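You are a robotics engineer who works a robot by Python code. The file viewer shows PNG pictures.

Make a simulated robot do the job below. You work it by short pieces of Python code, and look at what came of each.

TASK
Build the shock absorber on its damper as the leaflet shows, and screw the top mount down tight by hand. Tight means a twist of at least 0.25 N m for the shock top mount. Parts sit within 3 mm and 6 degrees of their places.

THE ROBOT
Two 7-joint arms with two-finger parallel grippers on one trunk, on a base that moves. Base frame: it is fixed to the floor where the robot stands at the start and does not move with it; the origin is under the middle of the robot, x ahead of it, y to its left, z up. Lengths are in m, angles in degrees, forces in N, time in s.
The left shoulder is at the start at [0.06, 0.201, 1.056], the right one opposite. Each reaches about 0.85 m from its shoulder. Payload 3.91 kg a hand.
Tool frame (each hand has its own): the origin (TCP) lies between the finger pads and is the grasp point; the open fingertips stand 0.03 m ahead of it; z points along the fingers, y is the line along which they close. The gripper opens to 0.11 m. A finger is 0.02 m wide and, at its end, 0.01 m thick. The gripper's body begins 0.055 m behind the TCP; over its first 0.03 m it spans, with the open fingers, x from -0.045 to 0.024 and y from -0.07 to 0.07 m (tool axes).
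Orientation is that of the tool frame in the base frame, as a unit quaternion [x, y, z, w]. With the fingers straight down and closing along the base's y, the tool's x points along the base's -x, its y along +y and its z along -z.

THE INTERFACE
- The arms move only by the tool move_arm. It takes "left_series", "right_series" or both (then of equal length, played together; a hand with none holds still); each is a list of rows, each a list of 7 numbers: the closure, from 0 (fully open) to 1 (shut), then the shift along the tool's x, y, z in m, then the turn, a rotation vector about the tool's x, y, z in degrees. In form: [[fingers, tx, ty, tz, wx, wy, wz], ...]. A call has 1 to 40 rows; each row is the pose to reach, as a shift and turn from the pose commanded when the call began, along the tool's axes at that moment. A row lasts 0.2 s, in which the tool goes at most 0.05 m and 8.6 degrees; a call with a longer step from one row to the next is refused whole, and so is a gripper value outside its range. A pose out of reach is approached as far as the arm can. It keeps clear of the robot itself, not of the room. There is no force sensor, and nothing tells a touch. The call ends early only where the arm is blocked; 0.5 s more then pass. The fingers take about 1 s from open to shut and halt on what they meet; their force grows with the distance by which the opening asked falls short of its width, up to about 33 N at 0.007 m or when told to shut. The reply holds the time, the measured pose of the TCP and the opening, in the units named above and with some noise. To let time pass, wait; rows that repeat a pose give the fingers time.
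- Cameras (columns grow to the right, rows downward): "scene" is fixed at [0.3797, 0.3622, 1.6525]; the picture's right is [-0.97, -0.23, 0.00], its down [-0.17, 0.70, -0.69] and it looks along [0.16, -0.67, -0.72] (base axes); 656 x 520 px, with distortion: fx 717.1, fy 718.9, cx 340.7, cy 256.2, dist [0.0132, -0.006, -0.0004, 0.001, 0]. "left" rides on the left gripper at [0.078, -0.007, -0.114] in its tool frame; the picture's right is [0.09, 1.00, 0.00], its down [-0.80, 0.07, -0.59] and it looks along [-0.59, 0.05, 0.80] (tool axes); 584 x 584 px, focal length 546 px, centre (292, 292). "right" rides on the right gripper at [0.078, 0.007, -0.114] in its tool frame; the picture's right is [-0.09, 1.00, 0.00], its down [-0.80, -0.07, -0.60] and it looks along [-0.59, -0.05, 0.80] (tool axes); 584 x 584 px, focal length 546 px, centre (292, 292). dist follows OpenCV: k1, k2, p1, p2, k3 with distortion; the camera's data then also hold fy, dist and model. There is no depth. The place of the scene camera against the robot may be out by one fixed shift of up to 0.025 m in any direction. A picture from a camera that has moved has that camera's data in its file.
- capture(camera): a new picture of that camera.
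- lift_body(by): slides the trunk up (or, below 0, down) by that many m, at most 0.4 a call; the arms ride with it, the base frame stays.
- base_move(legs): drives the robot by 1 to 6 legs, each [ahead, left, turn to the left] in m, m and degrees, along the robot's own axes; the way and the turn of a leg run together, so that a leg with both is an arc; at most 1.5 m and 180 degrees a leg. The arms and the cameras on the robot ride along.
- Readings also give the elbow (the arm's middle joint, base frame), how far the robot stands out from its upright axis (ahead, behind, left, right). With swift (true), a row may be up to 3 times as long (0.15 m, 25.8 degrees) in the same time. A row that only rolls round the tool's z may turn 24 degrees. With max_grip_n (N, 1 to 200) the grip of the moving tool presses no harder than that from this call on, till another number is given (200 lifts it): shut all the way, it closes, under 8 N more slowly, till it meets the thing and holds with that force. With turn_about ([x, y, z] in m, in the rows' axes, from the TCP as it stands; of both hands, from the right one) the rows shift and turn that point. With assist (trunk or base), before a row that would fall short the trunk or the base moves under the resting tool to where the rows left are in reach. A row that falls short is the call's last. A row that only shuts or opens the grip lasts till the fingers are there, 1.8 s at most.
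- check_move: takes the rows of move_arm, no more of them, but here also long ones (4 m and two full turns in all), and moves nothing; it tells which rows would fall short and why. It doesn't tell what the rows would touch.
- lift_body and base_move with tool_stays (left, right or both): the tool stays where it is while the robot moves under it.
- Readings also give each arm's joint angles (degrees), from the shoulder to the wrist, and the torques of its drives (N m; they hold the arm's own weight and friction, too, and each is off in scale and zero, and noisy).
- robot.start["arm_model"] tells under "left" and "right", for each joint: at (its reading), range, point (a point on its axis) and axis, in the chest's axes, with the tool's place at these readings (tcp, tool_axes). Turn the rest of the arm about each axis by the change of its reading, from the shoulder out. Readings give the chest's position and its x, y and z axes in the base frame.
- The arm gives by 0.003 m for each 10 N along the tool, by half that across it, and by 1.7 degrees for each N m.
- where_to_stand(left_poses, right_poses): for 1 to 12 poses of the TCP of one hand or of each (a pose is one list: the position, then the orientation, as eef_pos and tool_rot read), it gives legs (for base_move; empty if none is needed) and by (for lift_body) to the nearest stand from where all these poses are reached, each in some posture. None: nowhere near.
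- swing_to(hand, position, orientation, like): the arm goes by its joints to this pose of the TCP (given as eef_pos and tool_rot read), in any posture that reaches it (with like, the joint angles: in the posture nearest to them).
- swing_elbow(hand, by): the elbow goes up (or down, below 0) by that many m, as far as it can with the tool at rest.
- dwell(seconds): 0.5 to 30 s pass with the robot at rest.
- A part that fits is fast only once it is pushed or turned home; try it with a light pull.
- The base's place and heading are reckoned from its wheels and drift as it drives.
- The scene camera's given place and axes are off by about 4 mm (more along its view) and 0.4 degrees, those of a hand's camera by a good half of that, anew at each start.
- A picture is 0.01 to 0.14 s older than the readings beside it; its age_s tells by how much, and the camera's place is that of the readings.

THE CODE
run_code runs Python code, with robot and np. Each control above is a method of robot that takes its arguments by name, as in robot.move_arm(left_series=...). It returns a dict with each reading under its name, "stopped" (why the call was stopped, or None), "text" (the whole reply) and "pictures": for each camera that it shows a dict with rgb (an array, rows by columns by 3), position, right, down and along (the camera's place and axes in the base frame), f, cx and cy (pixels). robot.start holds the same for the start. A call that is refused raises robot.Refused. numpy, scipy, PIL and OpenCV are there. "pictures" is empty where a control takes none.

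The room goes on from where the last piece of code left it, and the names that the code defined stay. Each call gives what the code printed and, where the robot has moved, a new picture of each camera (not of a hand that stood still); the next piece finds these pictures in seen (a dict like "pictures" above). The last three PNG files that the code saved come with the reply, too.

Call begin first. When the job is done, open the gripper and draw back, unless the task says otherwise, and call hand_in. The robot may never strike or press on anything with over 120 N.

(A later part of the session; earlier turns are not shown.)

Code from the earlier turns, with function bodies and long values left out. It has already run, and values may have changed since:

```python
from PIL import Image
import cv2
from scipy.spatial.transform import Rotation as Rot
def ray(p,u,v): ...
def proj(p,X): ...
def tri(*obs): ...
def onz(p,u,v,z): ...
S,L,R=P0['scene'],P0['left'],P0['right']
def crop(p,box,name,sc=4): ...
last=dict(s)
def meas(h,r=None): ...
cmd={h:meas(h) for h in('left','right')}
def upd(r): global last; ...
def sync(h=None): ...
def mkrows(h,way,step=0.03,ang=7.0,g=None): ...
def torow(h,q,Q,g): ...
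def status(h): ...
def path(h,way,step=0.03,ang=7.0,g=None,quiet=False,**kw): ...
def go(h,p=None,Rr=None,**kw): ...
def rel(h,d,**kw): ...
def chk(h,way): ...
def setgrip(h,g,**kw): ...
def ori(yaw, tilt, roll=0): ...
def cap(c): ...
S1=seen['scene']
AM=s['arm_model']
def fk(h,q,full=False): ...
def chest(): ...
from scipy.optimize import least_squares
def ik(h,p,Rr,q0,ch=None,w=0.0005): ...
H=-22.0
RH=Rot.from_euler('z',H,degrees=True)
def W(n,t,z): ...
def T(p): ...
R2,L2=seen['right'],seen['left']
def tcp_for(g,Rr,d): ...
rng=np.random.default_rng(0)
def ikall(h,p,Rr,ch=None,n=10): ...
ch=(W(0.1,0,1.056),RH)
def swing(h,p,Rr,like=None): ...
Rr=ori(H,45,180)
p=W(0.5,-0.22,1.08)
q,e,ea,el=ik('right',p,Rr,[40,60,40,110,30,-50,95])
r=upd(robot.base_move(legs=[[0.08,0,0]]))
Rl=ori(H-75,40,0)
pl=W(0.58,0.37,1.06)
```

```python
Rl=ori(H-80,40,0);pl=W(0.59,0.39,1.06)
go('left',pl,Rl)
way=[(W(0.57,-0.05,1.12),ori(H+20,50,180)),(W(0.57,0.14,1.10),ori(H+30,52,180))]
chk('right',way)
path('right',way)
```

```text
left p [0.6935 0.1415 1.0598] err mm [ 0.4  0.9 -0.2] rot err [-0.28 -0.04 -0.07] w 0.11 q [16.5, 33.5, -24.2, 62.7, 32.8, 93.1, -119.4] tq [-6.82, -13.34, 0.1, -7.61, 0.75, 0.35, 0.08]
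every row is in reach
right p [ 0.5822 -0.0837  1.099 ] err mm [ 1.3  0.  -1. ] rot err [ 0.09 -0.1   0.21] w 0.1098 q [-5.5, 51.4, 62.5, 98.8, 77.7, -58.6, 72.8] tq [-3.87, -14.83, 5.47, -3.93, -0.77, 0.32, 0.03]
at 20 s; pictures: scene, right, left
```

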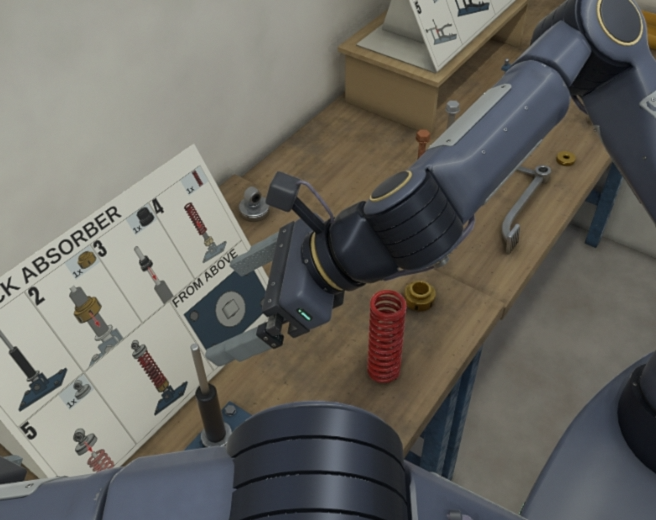

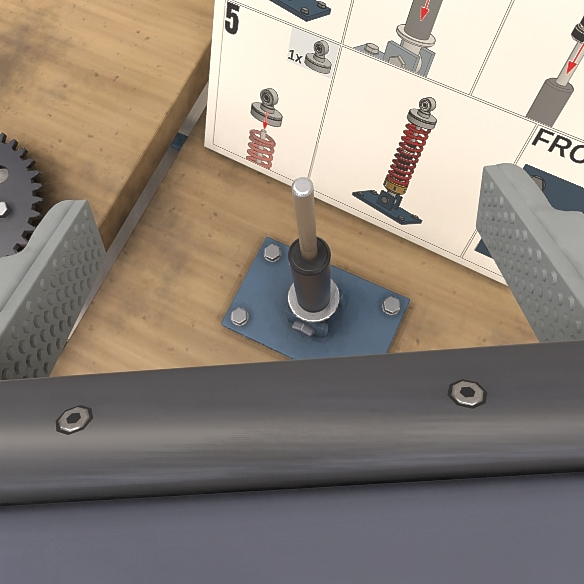

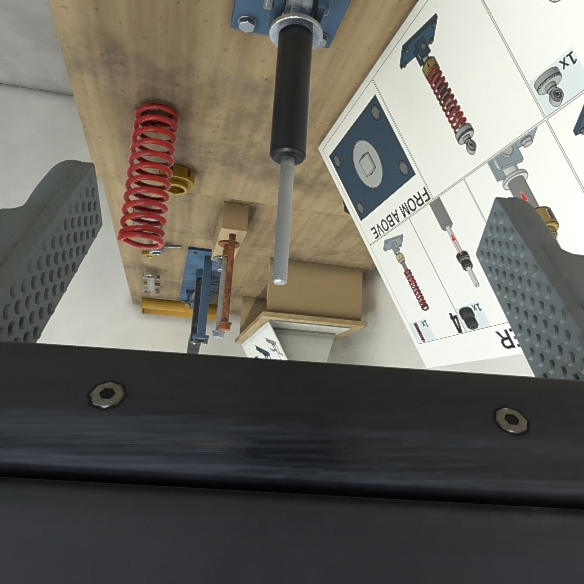

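```python
for i in range(4):
    r=robot.capture(camera='right');p=r['pictures']['right']
    print([k for k in r.keys()] if i==0 else '',r.get('right_eef_pos'),r.get('right_tool_rot'),p['position'],p['along'],p['right'])
```

```text
['stopped', 'text', 'taken', 'pictures'] None None [ 0.5405 -0.0948  1.2306] [ 0.26    0.0897 -0.9614] [ 0.0871 -0.9938 -0.0692]
 None None [ 0.5405 -0.0948  1.2306] [ 0.26    0.0897 -0.9614] [ 0.0871 -0.9938 -0.0692]
 None None [ 0.5405 -0.0948  1.2306] [ 0.26    0.0897 -0.9614] [ 0.0871 -0.9938 -0.0692]
 None None [ 0.5405 -0.0948  1.2306] [ 0.26    0.0897 -0.9614] [ 0.0871 -0.9938 -0.0692]
at 20 s; pictures: none, as the robot has not moved
```

```python
for i in range(6):
    r=upd(robot.dwell(seconds=0.5));p=cap('right')
    P,Q=meas('right')
    print(r['right_eef_pos'],r['right_tool_rot'],p['position'],p['along'],Q.inv().apply(p['position']-P),r['chest position'])
```

```text
[0.583, -0.0819, 1.0989] [0.896, 0.064, 0.438, -0.032] [ 0.541  -0.0943  1.2306] [ 0.2598  0.0903 -0.9614] [ 0.0773  0.0061 -0.1151] [0.076, -0.0288, 1.0568]
[0.583, -0.0819, 1.0989] [0.896, 0.064, 0.438, -0.032] [ 0.541  -0.0943  1.2306] [ 0.2598  0.0903 -0.9614] [ 0.0773  0.0061 -0.1151] [0.076, -0.0288, 1.0568]
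[0.583, -0.0819, 1.099] [0.896, 0.064, 0.438, -0.032] [ 0.541  -0.0943  1.2307] [ 0.2599  0.0903 -0.9614] [ 0.0773  0.0061 -0.1151] [0.076, -0.0288, 1.0568]
[0.583, -0.0819, 1.0989] [0.896, 0.064, 0.438, -0.032] [ 0.541  -0.0943  1.2307] [ 0.2598  0.0903 -0.9614] [ 0.0774  0.0061 -0.1152] [0.076, -0.0288, 1.0568]
[0.583, -0.0819, 1.099] [0.896, 0.064, 0.438, -0.032] [ 0.541  -0.0943  1.2307] [ 0.2598  0.0903 -0.9614] [ 0.0773  0.0061 -0.1151] [0.076, -0.0288, 1.0568]
[0.583, -0.0819, 1.0989] [0.896, 0.064, 0.438, -0.032] [ 0.541  -0.0943  1.2306] [ 0.2598  0.0903 -0.9614] [ 0.0773  0.0061 -0.1151] [0.076, -0.0288, 1.0568]
at 23 s; pictures: scene
```

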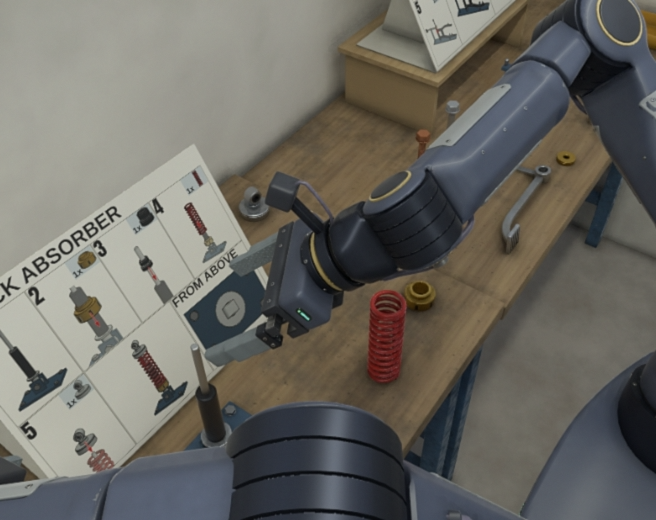

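```python
def snap(h,wait=0.5):
    if wait: upd(robot.dwell(seconds=wait))
    p=dict(cap(h));p['tcp'],p['R']=meas(h);p['q']=last[h+'_joint angles'];p['chest']=last['chest position']
    p['Rc']=Rot.from_matrix(np.stack([p['right'],p['down'],p['along']],1))
    return p
cal=[snap('right',0)]
poses=[((0.60,0.16,1.06),30,52,180),((0.62,0.17,1.05),30,40,180),((0.56,0.14,1.05),30,68,180),((0.61,0.12,1.07),60,50,180),((0.60,0.13,1.07),40,50,155),((0.58,0.20,1.09),25,50,200),((0.56,0.18,1.08),5,50,180),((0.60,0.16,1.16),30,45,180),((0.57,0.14,1.10),30,52,180)]
chk('right',[(W(*g),ori(H+y,t,r)) for g,y,t,r in poses[:6]])
for g,y,t,r in poses:
    ok=go('right',W(*g),ori(H+y,t,r),quiet=True)
    p=snap('right');cal.append(p);status('right')
    print('   ',p['R'].inv().apply(p['position']-p['tcp']),np.degrees((p['R'].inv()*p['Rc']).as_rotvec()),p['chest'])
    if not ok: break
def sheet(ps,name,n=3,sz=480):
    rows=(len(ps)+n-1)//n;im=Image.new('RGB',(n*sz,rows*sz))
    for i,p in enumerate(ps): im.paste(Image.fromarray(p['rgb']).resize((sz,sz)),((i%n)*sz,(i//n)*sz))
    im.save(name)
sheet(cal[1:],'a.png')
```

```text
every row is in reach
right p [ 0.6157 -0.0777  1.0609] err mm [-0.5 -1.3  0.9] rot err [ 0.09 -0.1   0.21] w 0.1098 q [-6.9, 58.2, 58.7, 94.3, 71.7, -56.3, 73.5] tq [-4.52, -15.83, 5.61, -3.68, -0.69, 0.23, 0.02]
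    [ 0.0781  0.0063 -0.1137] [-27.8838 -30.0394  91.4973] [0.0761, -0.0287, 1.0566]
right p [ 0.6396 -0.075   1.0514] err mm [ 1.1 -0.4  1.4] rot err [-0.03 -0.11  0.16] w 0.1098 q [-10.8, 62.7, 59.0, 80.1, 87.6, -62.0, 56.2] tq [-4.82, -17.87, 5.47, -3.17, -0.58, 0.38, 0.05]
    [ 0.0772  0.0063 -0.1123] [-27.4013 -30.0459  91.5938] [0.0763, -0.0287, 1.0566]
right p [ 0.5729 -0.0789  1.0504] err mm [1.2 1.1 0.4] rot err [-0.11 -0.02 -0.05] w 0.1098 q [-4.4, 56.4, 55.2, 112.7, 42.2, -60.4, 101.9] tq [-4.19, -14.45, 5.28, -3.48, -0.8, -0.22, -0.02]
    [ 0.0792  0.0054 -0.1147] [-27.6033 -30.2136  91.3333] [0.076, -0.0288, 1.0566]
right p [ 0.6102 -0.1172  1.0717] err mm [-0.3  0.   1.7] rot err [-0.17  0.01 -0.07] w 0.1098 q [7.3, 53.4, 60.6, 91.3, 111.5, -35.0, 13.0] tq [-4.89, -15.9, 5.85, -3.58, -0.17, 0.82, 0.06]
    [ 0.0768  0.0061 -0.112 ] [-27.6432 -30.1717  91.5051] [0.0761, -0.029, 1.0566]
right p [ 0.606  -0.1043  1.0716] err mm [ 1.  -0.1  1.6] rot err [-0.05 -0.03 -0.2 ] w 0.1098 q [-6.4, 46.0, 47.1, 96.3, 90.7, -36.7, 32.2] tq [-4.21, -14.46, 4.9, -4.74, -0.37, 0.45, 0.0]
    [ 0.0773  0.0056 -0.1137] [-27.4797 -30.2201  91.344 ] [0.076, -0.0288, 1.0566]
right p [ 0.6123 -0.0313  1.0889] err mm [-0.4  0.5 -1.1] rot err [-0.34 -0.04  0.1 ] w 0.1098 q [-25.1, 52.2, 42.9, 85.8, 86.6, -55.4, 96.2] tq [-4.03, -16.46, 4.31, -4.85, -0.68, 0.18, -0.01]
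    [ 0.0775  0.0051 -0.1138] [-27.5173 -30.0906  91.6192] [0.0761, -0.0285, 1.0566]
right p [ 0.5857 -0.0405  1.0808] err mm [-1.   2.4  0.8] rot err [-0.4  -0.22  0.07] w 0.1098 q [-33.4, 52.9, 37.5, 85.9, 87.4, -71.0, 95.2] tq [-3.66, -16.23, 3.7, -4.93, -0.78, -0.07, 0.01]
    [ 0.0778  0.0069 -0.1142] [-27.577  -30.1942  91.4947] [0.0763, -0.0292, 1.0551]
right p [ 0.6157 -0.0755  1.1603] err mm [-0.5  0.9  0.3] rot err [-0.02 -0.27  0.18] w 0.1098 q [-17.5, 46.9, 51.8, 78.2, 103.0, -59.4, 51.1] tq [-4.27, -15.71, 4.33, -4.78, -0.56, 0.47, 0.07]
    [ 0.0774  0.007  -0.1135] [-27.7058 -30.2042  91.6041] [0.0764, -0.0295, 1.0548]
right p [ 0.5795 -0.0832  1.0998] err mm [-1.4  0.5 -0.2] rot err [-0.04  0.15 -0.1 ] w 0.1098 q [-14.0, 42.2, 46.4, 98.9, 86.2, -47.0, 74.6] tq [-3.91, -13.52, 4.31, -5.31, -0.53, 0.19, -0.02]
    [ 0.0779  0.0076 -0.1145] [-27.3375 -30.165   91.5378] [0.0763, -0.0295, 1.0548]
at 39 s; pictures: scene, a.png
```

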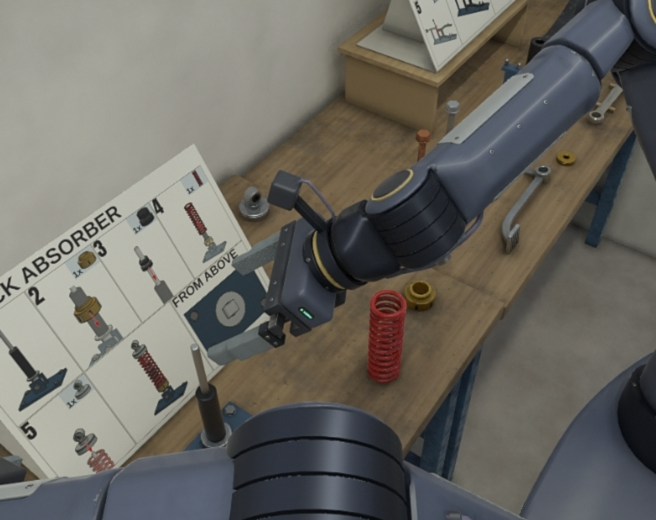

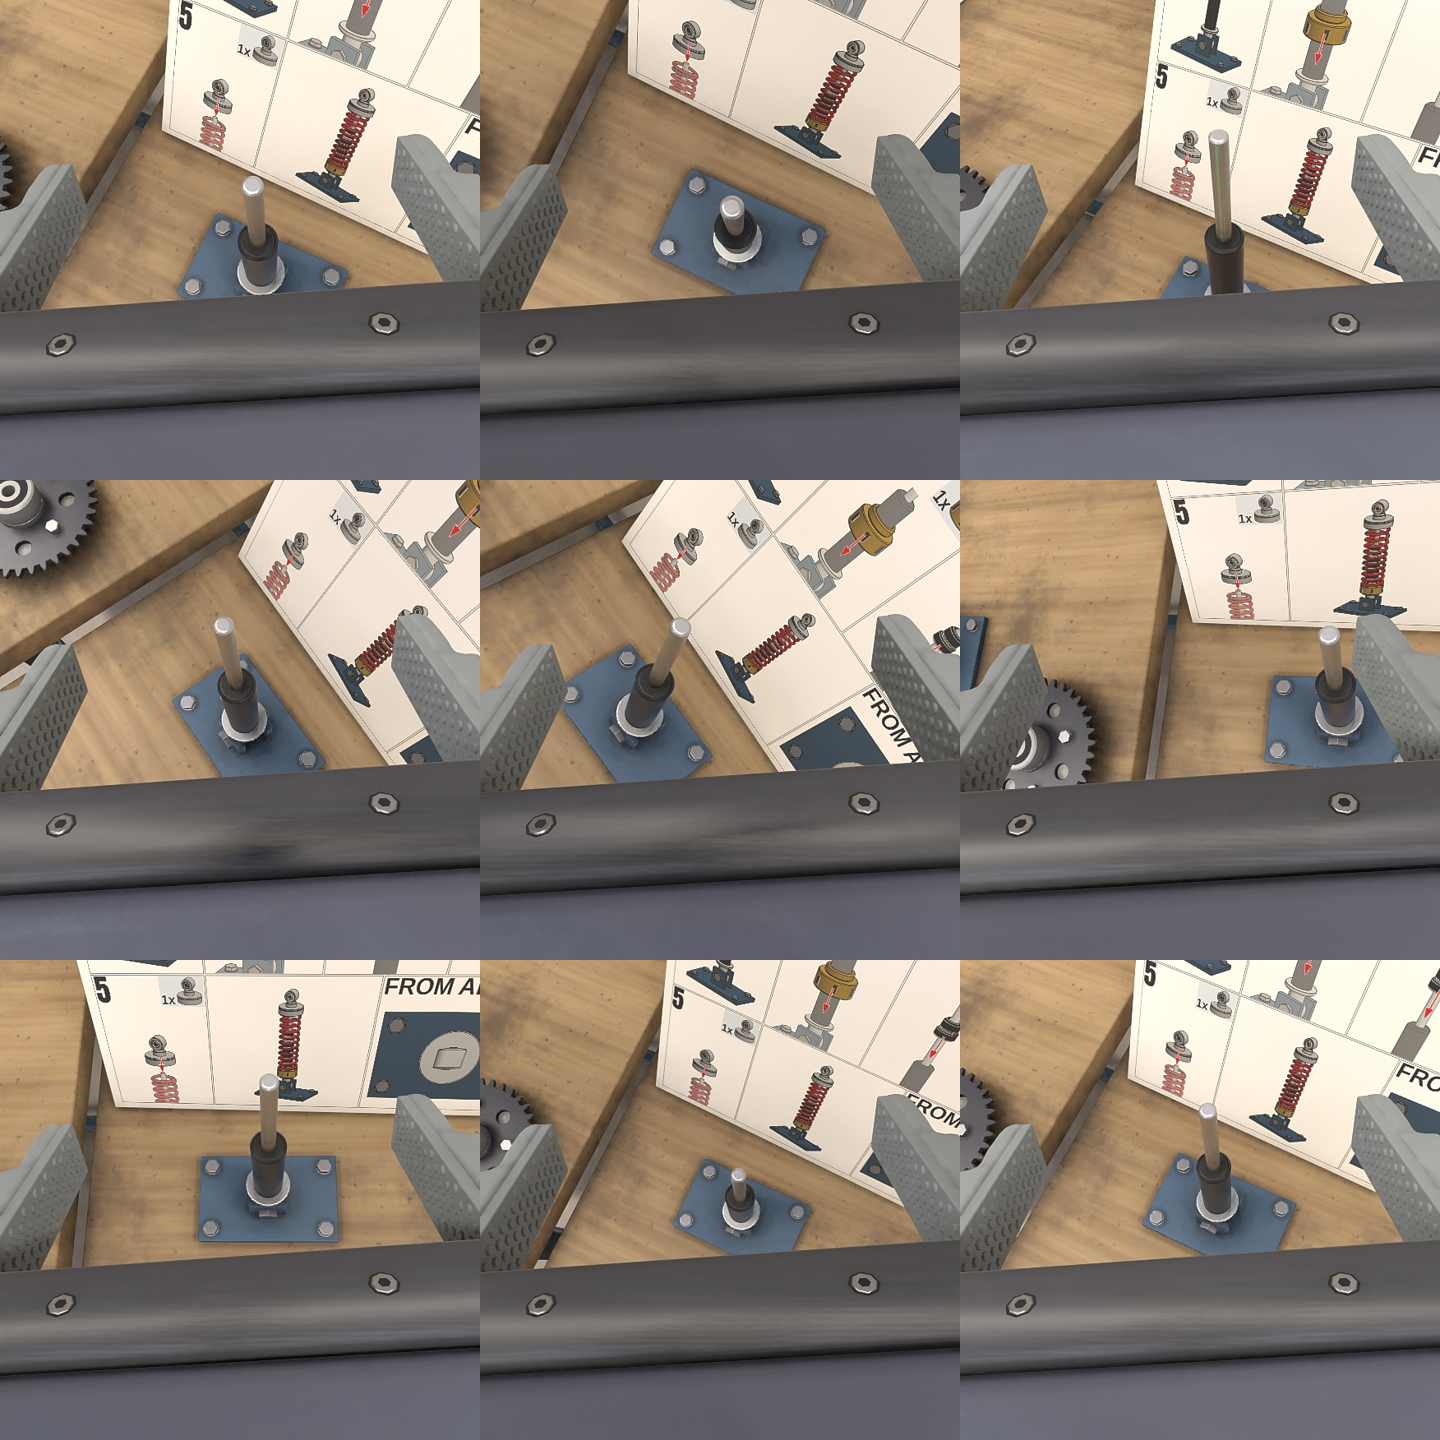

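```python
off=np.mean([p['R'].inv().apply(p['position']-p['tcp']) for p in cal],0)
RTC=Rot.from_quat([(p['R'].inv()*p['Rc']).as_quat() for p in cal]).mean()
print(off,RTC.as_matrix().T)
for p,(g,y,t,r) in zip(cal[1:],poses):
    Rt=p['Rc']*RTC.inv();tc=p['position']-Rt.apply(off)
    print(np.round((tc-W(*g))*1000,1),np.round(np.degrees((Rt*ori(H+y,t,r).inv()).as_rotvec()),2))
mask=np.zeros((584,584),np.uint8)
cv2.fillPoly(mask,[np.array([(0,0),(583,0),(583,195),(520,155),(470,160),(470,240),(525,335),(70,365),(115,260),(95,190),(50,195),(0,245)])],255)
sift=cv2.SIFT_create(contrastThreshold=0.015,enable_precise_upscale=True)
def feats(p,m=None):
    g=cv2.cvtColor(p['rgb'],cv2.COLOR_RGB2GRAY);k,d=sift.detectAndCompute(g,mask if m is None else m)
    return np.array([x.pt for x in k]),d
def tracks(ps,m=None,tol=0.003):
    F=[feats(p,m) for p in ps];par={}
    def find(a):
        while par.setdefault(a,a)!=a: a=par[a]
        return a
    bf=cv2.BFMatcher()
    for i in range(len(ps)):
        for j in range(i+1,len(ps)):
            for a,b in bf.knnMatch(F[i][1],F[j][1],k=2):
                if a.distance<0.7*b.distance:
                    X,e=tri((ps[i],*F[i][0][a.queryIdx]),(ps[j],*F[j][0][a.trainIdx]))
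                    if e[0]<tol: par[find((i,a.queryIdx))]=find((j,a.trainIdx))
    tr={}
    for k in list(par): tr.setdefault(find(k),[]).append(k)
    out=[]
    for t in tr.values():
        if len(t)>=4 and len(set(i for i,_ in t))==len(t):
            o=[(i,*F[i][0][k]) for i,k in t];X,e=tri(*[(ps[i],u,v) for i,u,v in o])
            if max(e)<0.005 and 0.7<X[2]<1.1: out.append((X,o))
    return out
TR=tracks(cal);print(len(TR))
from scipy.sparse import lil_matrix
def ba(ps,TR,sp=0.0003,sr=0.05):
    n=len(ps);ci=np.array([i for X,o in TR for i,u,v in o]);pi=np.array([k for k,(X,o) in enumerate(TR) for _ in o]);uv=np.array([(u,v) for X,o in TR for i,u,v in o])
    P=np.array([p['position'] for p in ps]);Rc=Rot.from_quat([p['Rc'].as_quat() for p in ps])
    def unpack(x): return x[:3],x[3:6],x[6],x[7:7+6*n].reshape(n,6),x[7+6*n:].reshape(-1,3)
    def f(x):
        dt,dr,df,d,X=unpack(x)
        Pp=P+Rc.apply(dt)+d[:,:3];Rr=Rot.from_rotvec(d[:,3:])*Rc*Rot.from_rotvec(dr)
        c=Rr[ci].inv().apply(X[pi]-Pp[ci]);e=(291.5+(546.3+df)*c[:,:2]/c[:,2:]-uv)/0.3
        e=e/(1+(e**2).sum(1,keepdims=True)/4)**0.25
        return np.r_[e.ravel(),(d[:,:3]/sp).ravel(),(d[:,3:]/np.radians(sr)).ravel(),dt/0.003,dr/np.radians(0.4),df/1.0]
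    x0=np.r_[np.zeros(7+6*n),np.array([X for X,o in TR]).ravel()]
    r=least_squares(f,x0,x_scale='jac',max_nfev=30)
    dt,dr,df,d,X=unpack(r.x);cov=np.linalg.inv(r.jac.T@r.jac)
    print('dt',dt*1000,'+-',np.sqrt(np.diag(cov))[:3]*1000,'dr',np.degrees(dr),'df',df,'med px',np.median(np.abs(r.fun[:2*len(uv)]))*0.3)
    print(np.round(np.c_[d[:,:3]*1000,np.degrees(d[:,3:])],2))
    return dt,dr,d,X
sel=sorted(TR,key=lambda t:-len(t[1]))[:150]
dtR,drR,dd,XX=ba(cal,sel)
```

```text
[ 0.0777  0.0062 -0.1138] [[-0.0881  0.9961  0.0001]
 [-0.8011 -0.0708 -0.5943]
 [-0.592  -0.0525  0.8042]]
[-0.4 -1.9  1.1] [-0.13  0.    0.06]
[ 2.1 -0.1  0. ] [ 0.05 -0.28  0.12]
[0.6 1.9 2.1] [-0.21  0.02  0.08]
[ 0.2  0.5 -0.1] [-0.21  0.04 -0.09]
[0.5 0.4 1. ] [-0.06  0.02 -0.01]
[-0.1  1.7 -0.8] [-0.3  -0.11 -0.01]
[-1.4  1.9  1.2] [-0.36 -0.21  0.1 ]
[-0.7  0.1 -0.1] [-0.01 -0.16  0.06]
[-1.4 -0.5  0.6] [ 0.12  0.02 -0.02]
264
dt [-1.7925  1.5364  1.3577] +- [0.5277 0.5728 1.0671] dr [-0.04    0.6637  0.3801] df 0.1925573788485103 med px 0.10165362624343742
[[ 0.35 -0.34 -0.23 -0.03 -0.06 -0.03]
 [ 0.02  0.57 -0.17  0.12 -0.08  0.03]
 [-0.75 -0.36  0.4   0.01  0.1  -0.08]
 [-0.23 -0.55 -0.36 -0.07  0.09  0.01]
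 [-0.09 -0.04 -0.01 -0.   -0.01  0.02]
 [ 0.03  0.4   0.15  0.03 -0.05  0.02]
 [ 0.11  0.25 -0.05 -0.03  0.01  0.03]
 [ 0.21 -0.4  -0.09 -0.02  0.02 -0.07]
 [ 0.04  0.23  0.79  0.08 -0.03  0.01]
 [ 0.31  0.23 -0.43 -0.07  0.03  0.05]]
at 39 s; pictures: none, as the robot has not moved
```

```python
def setcam(p,pos,Rc):
    q=dict(p);q['position']=np.array(pos);q['Rc']=Rc;M=Rc.as_matrix();q['right'],q['down'],q['along']=M.T;q['cx']=q['cy']=291.5;return q
dtR,drR,dd,XX=ba(cal,sel,sp=0.001,sr=0.12)
calc=[setcam(p,p['position']+p['Rc'].apply(dtR)+d[:3],Rot.from_rotvec(d[3:])*p['Rc']*Rot.from_rotvec(drR)) for p,d in zip(cal,dd)]
allp=[poses[-1]]+poses
def cmp(src,nm):
    # fit a camera mount and a rigid shift between adjusted cameras and this source of tool poses
    def f(x):
        e=[]
        for (P,Q),c in zip(src,calc):
            G=Rot.from_rotvec(x[9:12]);m=np.array([0.65,-0.07,1.1])
            e+=list((G.apply(P+Q.apply(x[:3])-m)*(1+x[12])+m+x[6:9]-c['position'])*1000)+list(np.degrees((G*Q*RTC*Rot.from_rotvec(x[3:6])*c['Rc'].inv()).as_rotvec())*8)
        return np.array(e+list((x[:3]-[0.078,0.007,-0.114])/0.004)+list(x[6:9]/0.01)+[x[12]/0.02])
    r=least_squares(f,np.r_[off,np.zeros(10)]);e=r.fun[:6*len(src)].reshape(-1,6)
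    print(nm,'pos rms',e[:,:3].std(0),'rot rms',e[:,3:].std(0)/8,'mount',r.x[:3],np.degrees(r.x[3:6]),'shift',r.x[6:9]*1000,np.degrees(r.x[9:12]),r.x[12])
cmp([(W(*g),ori(H+y,t,r)) for g,y,t,r in allp],'cmd')
cmp([(p['tcp'],p['R']) for p in cal],'read')
cmp([(p['position']-(p['Rc']*RTC.inv()).apply(off),p['Rc']*RTC.inv()) for p in cal],'cam')
def zoom(ps,Xs,name,hw=24,sc=7,n=5,draw=None):
    from PIL import ImageDraw
    rows=(len(ps)+n-1)//n;sz=2*hw*sc;im=Image.new('RGB',(min(n,len(ps))*sz,rows*sz));cs=[]
    for i,p in enumerate(ps):
        u,v=np.round(proj(p,Xs)).astype(int);cs.append((u-hw,v-hw))
        c=Image.fromarray(p['rgb']).crop((u-hw,v-hw,u+hw,v+hw)).resize((sz,sz),Image.BICUBIC)
        if draw is not None:
            D=ImageDraw.Draw(c)
            for a in np.atleast_2d(proj(p,draw)):
                x,y=(a[0]-u+hw+.5)*sc,(a[1]-v+hw+.5)*sc;D.ellipse((x-1,y-1,x+1,y+1),fill=(0,255,0))
        im.paste(c,((i%n)*sz,(i//n)*sz))
    im.save(name);return cs
def circ(c,r,n=24): 
    a=np.arange(n)*2*np.pi/n;return np.array(c)+r*np.c_[np.cos(a),np.sin(a),0*a]
k=584/480
tips=[(302.5,187),(253*k,185*k),((732-480)*k,207*k),((1218-960)*k,137*k),(224*k,(625-480)*k),((681-480)*k,(626-480)*k),((1329-960)*k,(634-480)*k),(268*k,(1082-960)*k),((739-480)*k,(1175-960)*k),((1209-960)*k,(1110-960)*k)]
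TIP,e=tri(*[(c,*t) for c,t in zip(calc,tips)]);print(TIP,T(TIP),e)
zoom(calc,TIP,'a.png',draw=circ(TIP,0.004,12))
```

```text
dt [-2.0982  1.2188  1.1391] +- [1.0965 1.2122 2.1245] dr [-0.0675  0.6807  0.3201] df 0.2866887168487522 med px 0.09899468186860269
[[ 0.4  -0.51 -0.35 -0.01 -0.07 -0.02]
 [-0.21  0.64 -0.34  0.11 -0.11  0.03]
 [-1.   -0.26  0.46 -0.01  0.08 -0.1 ]
 [ 0.02 -1.   -0.54 -0.02  0.1   0.05]
 [-0.22 -0.15 -0.11  0.   -0.04  0.02]
 [-0.14  0.51  0.2   0.01 -0.09  0.02]
 [-0.07  0.67 -0.09 -0.07  0.01  0.01]
 [ 0.62 -0.7   0.07  0.02  0.08 -0.06]
 [ 0.19  0.53  1.14  0.05  0.   -0.02]
 [ 0.42  0.28 -0.45 -0.08  0.04  0.05]]
cmd pos rms [0.678  0.9674 0.7474] rot rms [0.1336 0.105  0.0573] mount [ 0.0743  0.0061 -0.1124] [0.0888 0.5488 0.1132] shift [-0.2262  2.1884  2.1879] [-0.1926  0.0856 -0.1809] 0.0016731019706409545
read pos rms [0.4471 0.766  0.6364] rot rms [0.0744 0.0817 0.1237] mount [ 0.076   0.0044 -0.1101] [0.0111 0.683  0.2351] shift [-1.8738  0.0129  1.0588] [ 0.0092  0.0892 -0.0824] 0.010309614344550187
cam pos rms [0.4271 0.5648 0.4814] rot rms [0.0553 0.0663 0.0471] mount [ 0.0761  0.0038 -0.1136] [-0.0718  0.7361  0.411 ] shift [0.0418 0.0534 0.0669] [ 0.0287 -0.0066  0.0992] -0.0003799229805446505
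[ 0.6492 -0.0763  1.0063] [0.6305 0.1724 1.0063] [0.0006, 0.0001, 0.0002, 0.0002, 0.0004, 0.0005, 0.0004, 0.0008, 0.0006, 0.0008]
at 39 s; pictures: a.png
```

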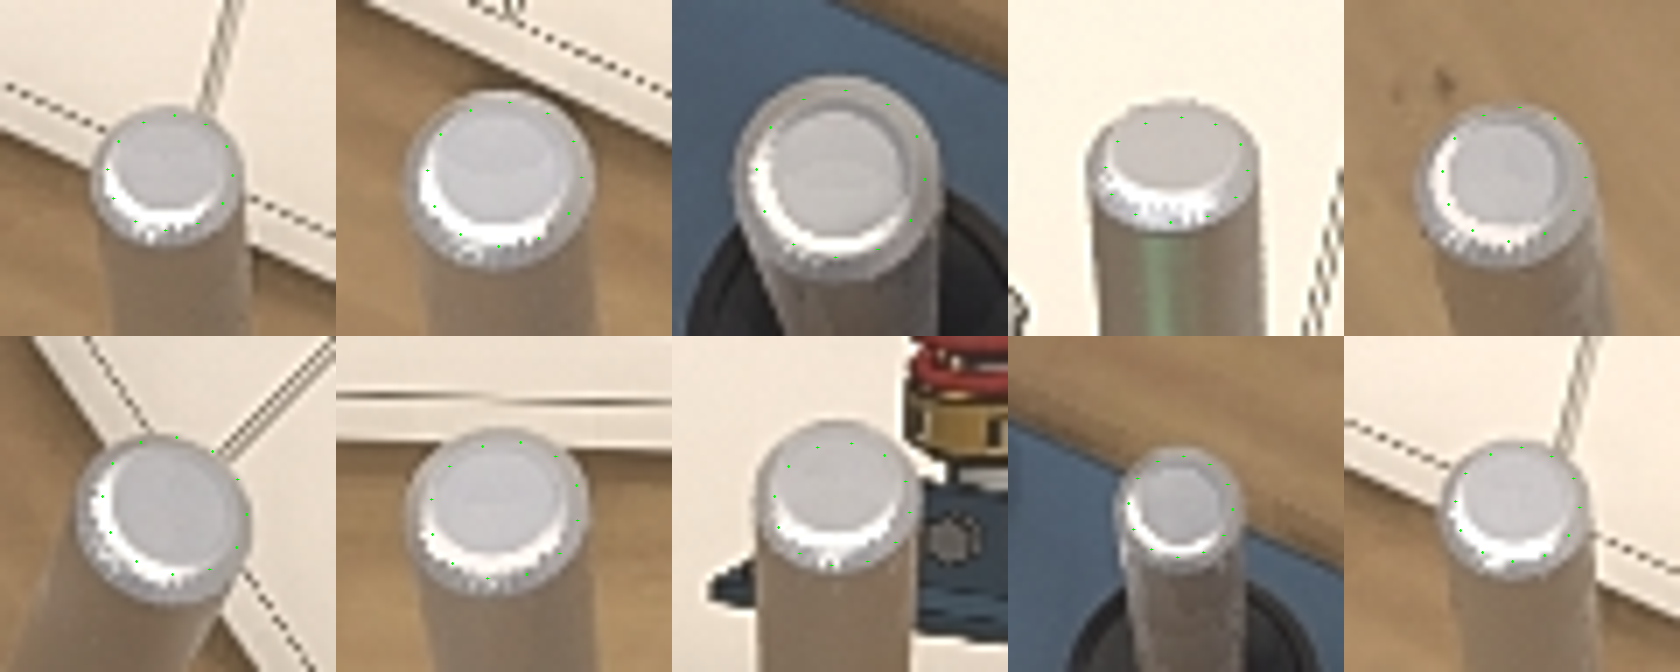

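```python
cs=zoom(calc,TIP,'a.png')
zz=[(167,160),(164,165),(164,172),(164,150),(158,178),(167,174),(163,170),(165,156),(173,165),(174,157)]
TIP,e=tri(*[(c,o[0]+z[0]/7-.5,o[1]+z[1]/7-.5) for c,o,z in zip(calc,cs,zz)]);print(TIP,e)
# landmark map
TR2=tracks(calc,tol=0.0006)
F=[feats(p) for p in calc];MX=[];MD=[]
for X,o in TR2:
    if max(np.linalg.norm(proj(calc[i],X)-[u,v]) for i,u,v in o)<0.7:
        for i,u,v in o:
            j=np.argmin(np.abs(F[i][0]-[u,v]).sum(1));MX.append(X);MD.append(F[i][1][j])
MX=np.array(MX);MD=np.array(MD);print(len(MX),len(np.unique(MX,axis=0)))
tb=MX[(MX[:,2]<0.755)];print('table z',np.median(tb[:,2]),np.percentile(tb[:,2],[10,30,70,90]))
def fix(p,h='right'):
    if h=='right': return setcam(p,p['position']+p['Rc'].apply(dtR),p['Rc']*Rot.from_rotvec(drR))
    return setcam(p,p['position'],p['Rc'])
def loc(p,m=None,rad=10,verbose=True):
    k,d=feats(p,m);pr=proj(p,MX);A=[];B=[]
    for a,b in zip(k,d):
        ix=np.where(np.linalg.norm(pr-a,axis=1)<rad)[0]
        if len(ix):
            ds=np.linalg.norm(MD[ix]-b,axis=1)
            if ds.min()<230: A.append(MX[ix[ds.argmin()]]);B.append(a)
    A=np.array(A);B=np.array(B)
    if len(A)<8: print('loc: too few',len(A));return p
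    def mk(x): return setcam(p,p['position']+x[:3]/1000,Rot.from_rotvec(x[3:]/1000)*p['Rc'])
    x=np.zeros(6)
    for sc in(3,1,0.4):
        def f(x):
            e=(proj(mk(x),A)-B)/0.25;e=e/np.sqrt(1+(e**2).sum(1,keepdims=True)/(sc/0.25)**2)
            return np.r_[e.ravel(),x[:3]/2,x[3:]/4]
        x=least_squares(f,x).x
    q=mk(x);e=np.linalg.norm(proj(q,A)-B,axis=1)
    if verbose: print('loc',len(A),'in',(e<0.7).sum(),'med',round(np.median(e),2),'d mm',np.round(x[:3],1),'deg',np.round(np.degrees(x[3:]/1000),2))
    return q
ax=lambda z:np.array([TIP[0],TIP[1],z])
dr_=np.r_[circ(ax(0.916),0.013),circ(ax(0.812),0.02),circ(ax(0.812),0.013),circ(ax(0.918),0.005,12)]
zoom([calc[i] for i in(2,3,4,7,5,6)],ax(0.87),'a.png',hw=62,sc=4,n=3,draw=dr_)
```

```text
[ 0.6491 -0.0762  1.0076] [0.0003, 0.0001, 0.0001, 0.0002, 0.0008, 0.0008, 0.0002, 0.0004, 0.0004, 0.0004]
1173 212
table z 0.7515771561126118 [0.7516 0.7516 0.7516 0.7516]
at 39 s; pictures: a.png
```

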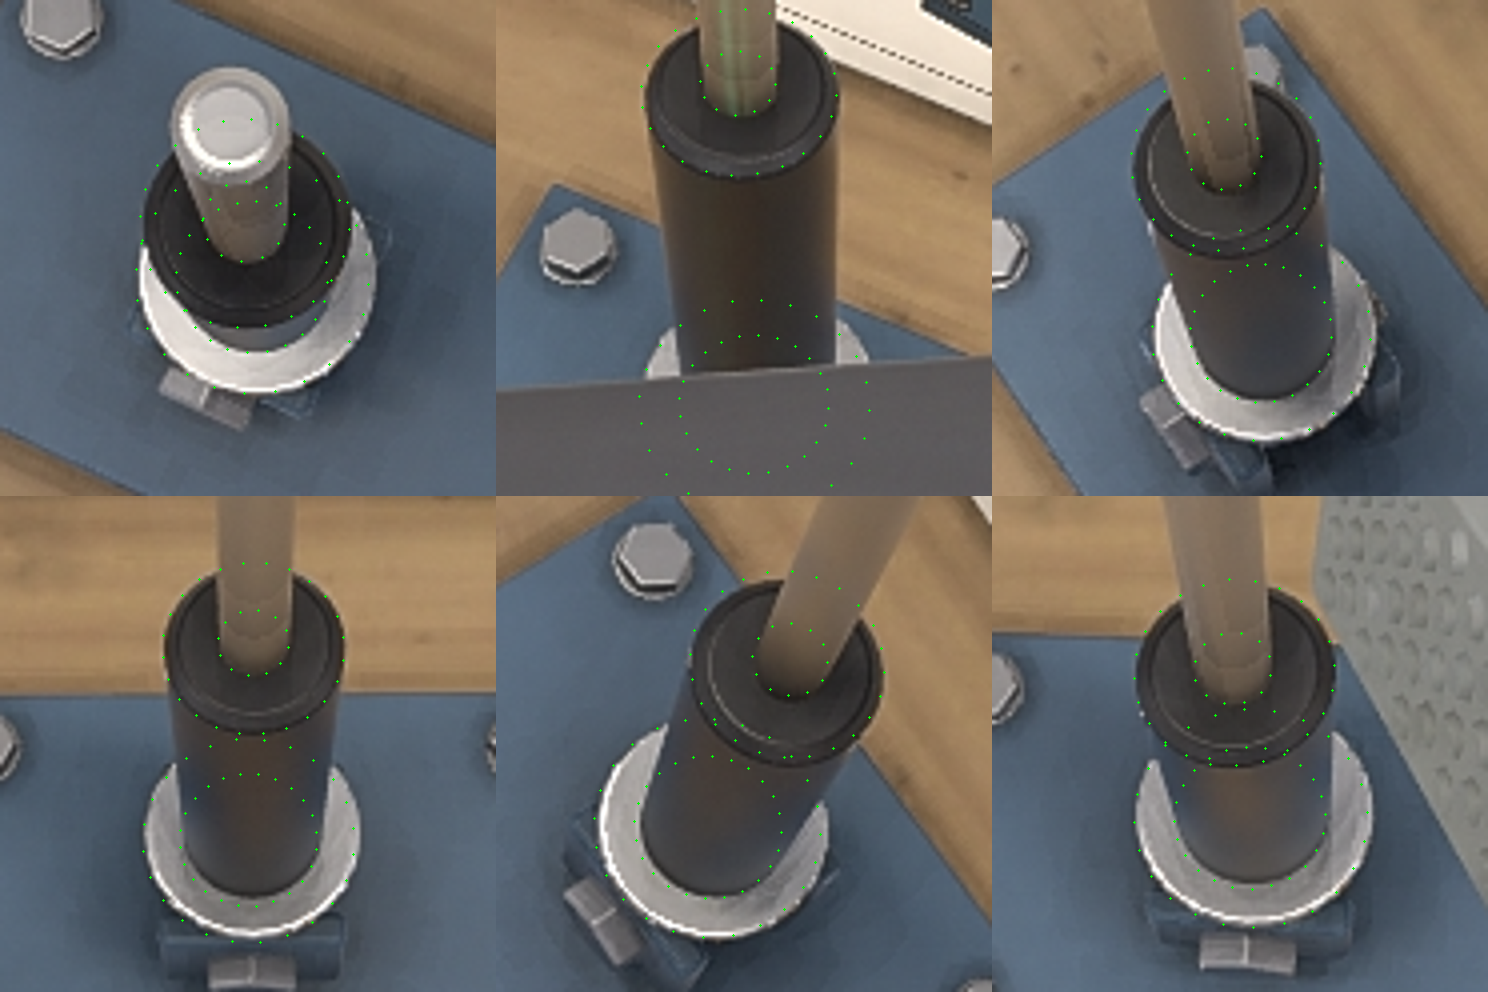

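```python
go('right',W(0.52,-0.10,1.06),ori(H+10,52,180),quiet=True)
vs=[]
for g,y,t in [((0.50,-0.12,1.02),0,50),((0.53,-0.21,0.98),0,48),((0.54,-0.225,0.88),0,52),((0.47,-0.225,0.86),0,66)]:
    chk('right',[(W(*g),ori(H+y,t,180))])
    ok=go('right',W(*g),ori(H+y,t,180));vs.append(fix(snap('right')));print(T(last['right_elbow']))
    if not ok:break
sheet(vs,'a.png',2,584)
```

```text
every row is in reach
right p [ 0.4179 -0.2965  1.02  ] err mm [-0.7  2.1  0. ] rot err [-0.15 -0.08  0.2 ] w 0.1098 q [9.1, 15.6, 41.7, 137.6, 72.4, -46.1, 112.8] tq [-1.92, -8.39, 2.24, -4.14, -0.48, -0.28, -0.03]
[ 0.2276 -0.3267  1.358 ]
every row is in reach
right p [ 0.4147 -0.3926  0.9814] err mm [2.  0.7 1.4] rot err [-0.26 -0.02  0.19] w 0.1098 q [28.1, 15.9, 34.8, 135.9, 50.5, -30.7, 114.6] tq [-2.27, -9.09, 2.48, -3.82, -0.39, -0.35, 0.03]
[ 0.2196 -0.3552  1.3463]
every row is in reach
right p [ 0.4179 -0.4106  0.8806] err mm [1.5 0.3 0.6] rot err [-0.02 -0.08  0.18] w 0.1098 q [37.7, 42.1, 32.0, 136.0, 17.2, -51.7, 128.2] tq [-3.38, -13.11, 3.39, -0.5, -0.45, -0.5, -0.02]
[ 0.3192 -0.416   1.2441]
every row is in reach
right p [ 0.3528 -0.3861  0.8593] err mm [ 1.3 -1.4 -0.7] rot err [-0.25 -0.26  0.29] w 0.1098 q [47.8, 60.8, 22.3, 147.2, -16.9, -84.9, 130.1] tq [-3.2, -11.93, 2.73, 2.45, -0.69, -0.6, -0.02]
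[ 0.3371 -0.4647  1.138 ]
at 48 s; pictures: scene, right, a.png
```

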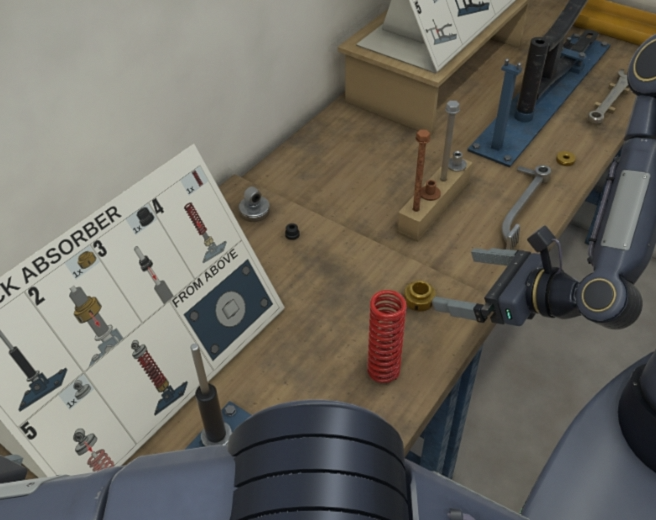

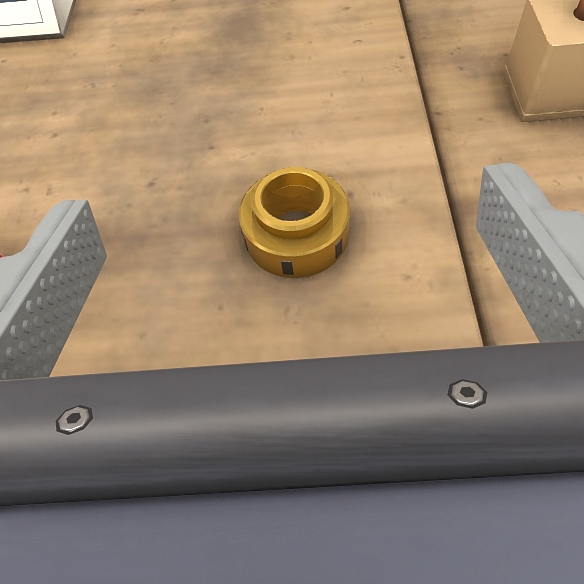

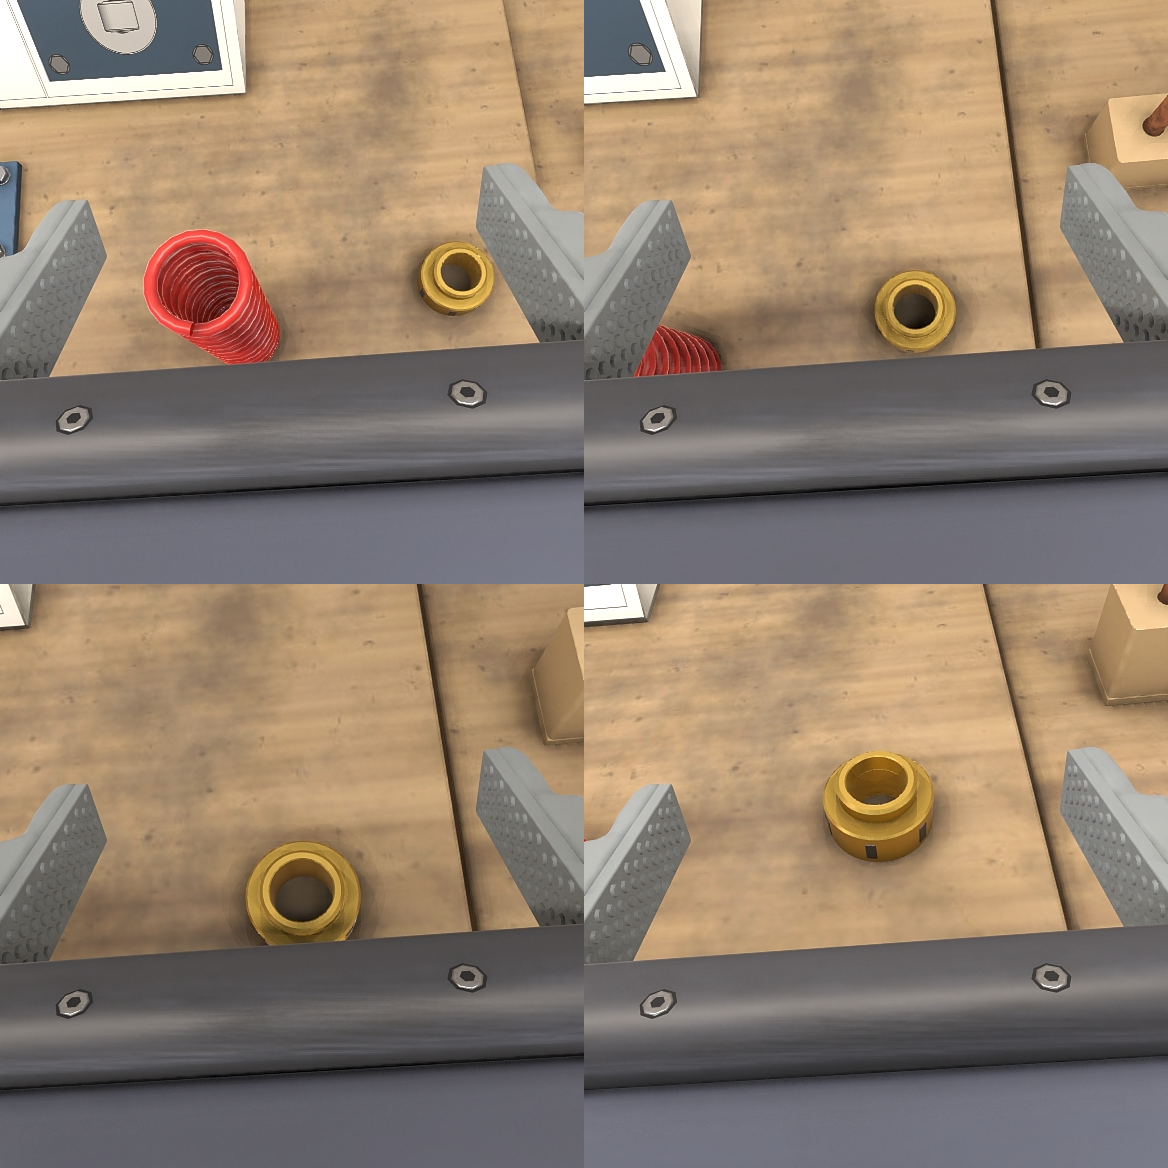

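```python
C,e=tri((vs[0],461,270),(vs[1],912.5-584,305.5),(vs[2],301.5,889-584),(vs[3],876-584,780-584));print(C,T(C),e)
cx=lambda z:np.array([C[0],C[1],z])
dr_=np.r_[circ(C,0.0135),circ(C,0.017),circ(cx(C[2]-0.01),0.025),circ(cx(0.75),0.025),circ(cx(0.75),0.0135)]
zoom(vs,cx(0.768),'a.png',hw=70,sc=5,n=2,draw=dr_)
go('right',W(0.52,-0.225,0.87),ori(H,54,180))
setgrip('right',0.97);pc=fix(snap('right'))
setgrip('right',0.3)
tp=lambda p,v:p['tcp']+p['R'].apply(v)
zoom([pc],tp(pc,[0,0,0.01]),'b.png',hw=110,sc=4,n=1,draw=np.array([tp(pc,v) for v in [(0.01,0,0.03),(-0.01,0,0.03),(0,0,0),(0.01,0,0),(0.01,0.01,0.03),(0.01,-0.01,0.03)]]))
```

```text
[ 0.43   -0.4139  0.7891] [ 0.5538 -0.2227  0.7891] [0.001, 0.0016, 0.0004, 0.0011]
right p [ 0.3986 -0.403   0.8683] err mm [ 0.8  0.4 -1.7] rot err [-0.09 -0.26  0.24] w 0.1098 q [40.8, 46.1, 31.3, 139.8, 9.9, -59.2, 130.0] tq [-2.64, -13.27, 3.21, 0.32, -0.69, -0.56, -0.02]
right p [ 0.3987 -0.4035  0.868 ] err mm [ 0.9 -0.1 -2. ] rot err [0.06 0.23 0.14] w 0.0029 q [40.8, 45.9, 31.4, 139.7, 10.4, -58.6, 129.8] tq [-3.32, -12.34, 3.05, 0.27, -0.63, -0.64, 0.02]
right p [ 0.3987 -0.4033  0.8684] err mm [ 0.9  0.1 -1.6] rot err [-0.17 -0.14  0.18] w 0.0775 q [40.8, 46.1, 31.3, 139.8, 10.0, -59.2, 129.8] tq [-3.06, -12.89, 3.29, 0.09, -0.61, -0.56, 0.02]
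at 53 s; pictures: scene, right, a.png, b.png
```

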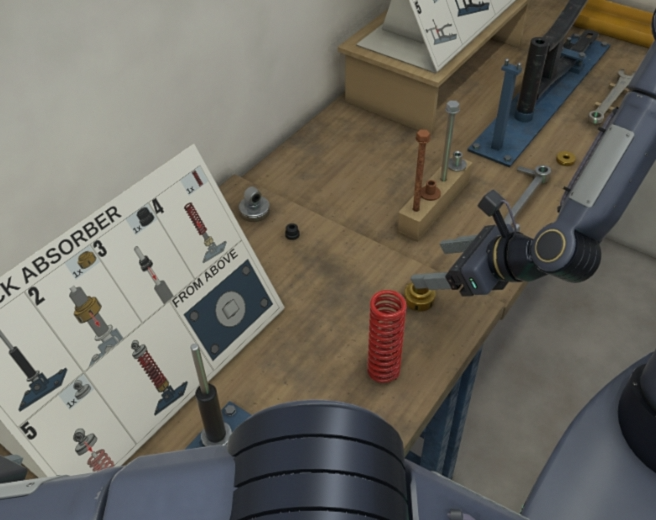

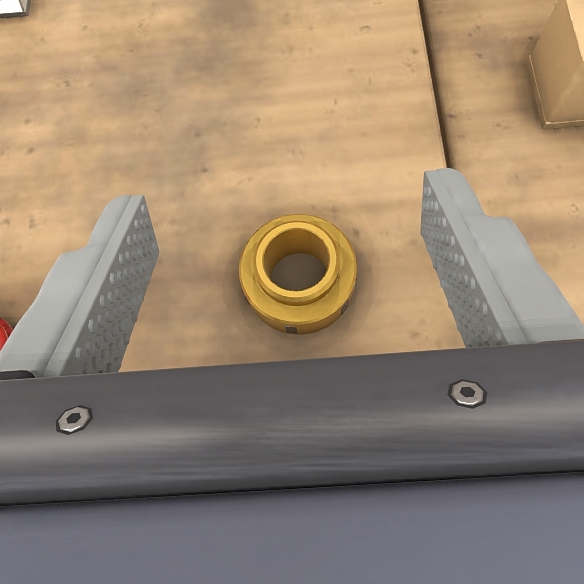

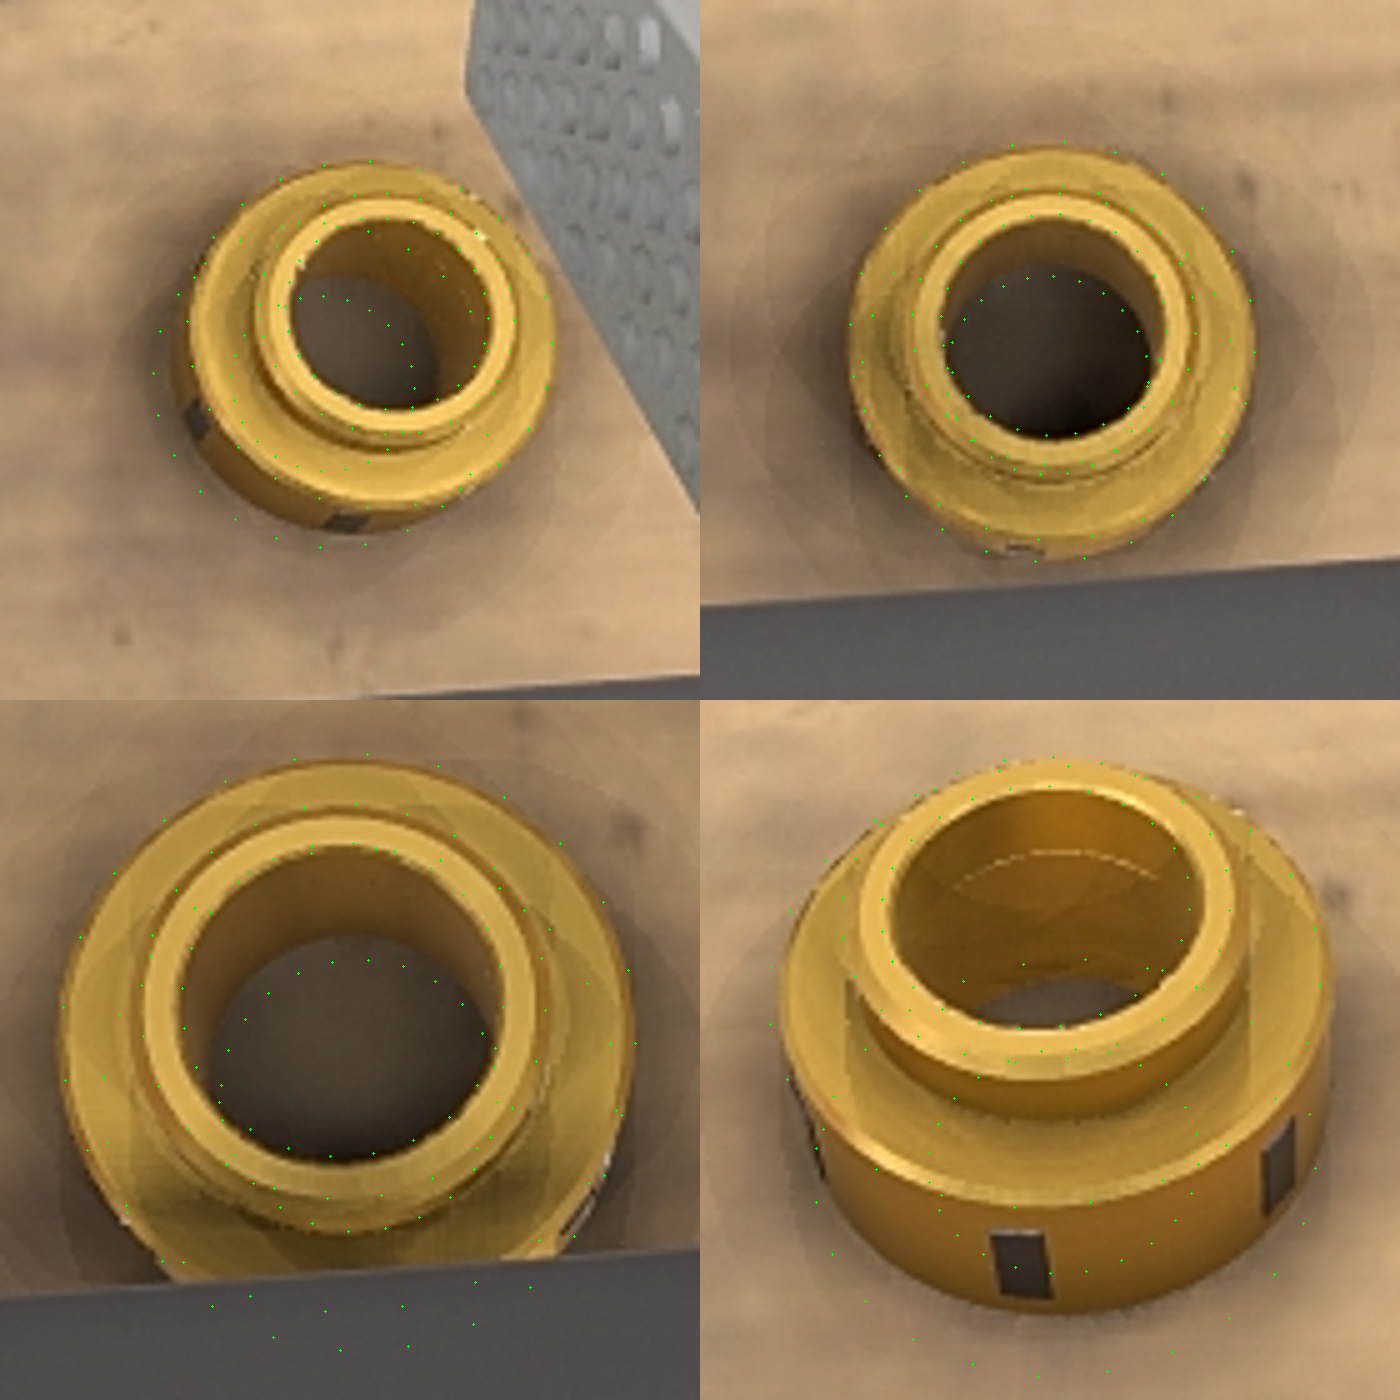

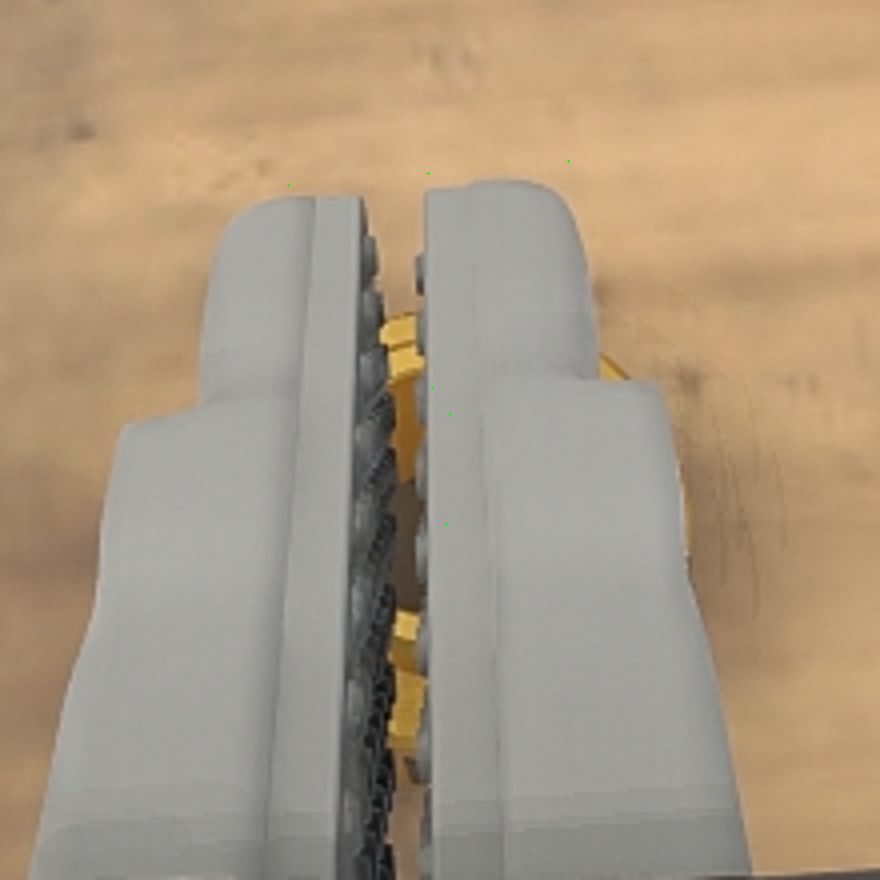

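```python
TRv=tracks(vs+[pc],tol=0.002)
Z=np.array([X for X,o in TRv]);print(len(Z));print(np.sort(Z[:,2]))
print('leaflet corner',tri((vs[0],246,92),(vs[1],697-584,96),(vs[2],29,627-584),(vs[3],649-584,622-584)))
crop(vs[1],(60,185,130,275),'a.png',10);crop(vs[1],(455,150,525,240),'b.png',10)
```

```text
72
[0.7386 0.7406 0.7406 0.7407 0.7409 0.7594 0.7596 0.7596 0.7596 0.7598
 0.7598 0.7598 0.7598 0.7598 0.7598 0.7598 0.7598 0.7599 0.7599 0.76
 0.76   0.76   0.7601 0.7601 0.7601 0.7601 0.7601 0.7602 0.7602 0.7602
 0.7602 0.7602 0.7602 0.7603 0.7603 0.7603 0.7603 0.7603 0.7604 0.7604
 0.7604 0.7604 0.7604 0.7605 0.7605 0.7605 0.7605 0.7605 0.7605 0.7605
 0.7606 0.7606 0.7606 0.7606 0.7606 0.7606 0.7606 0.7606 0.7606 0.7607
 0.7607 0.7607 0.7607 0.7608 0.7608 0.7609 0.7609 0.7609 0.7611 0.7611
 0.7612 0.7614]
leaflet corner (array([ 0.6424, -0.3449,  0.7592]), [0.0008, 0.0018, 0.0008, 0.0019])
at 53 s; pictures: a.png, b.png
```

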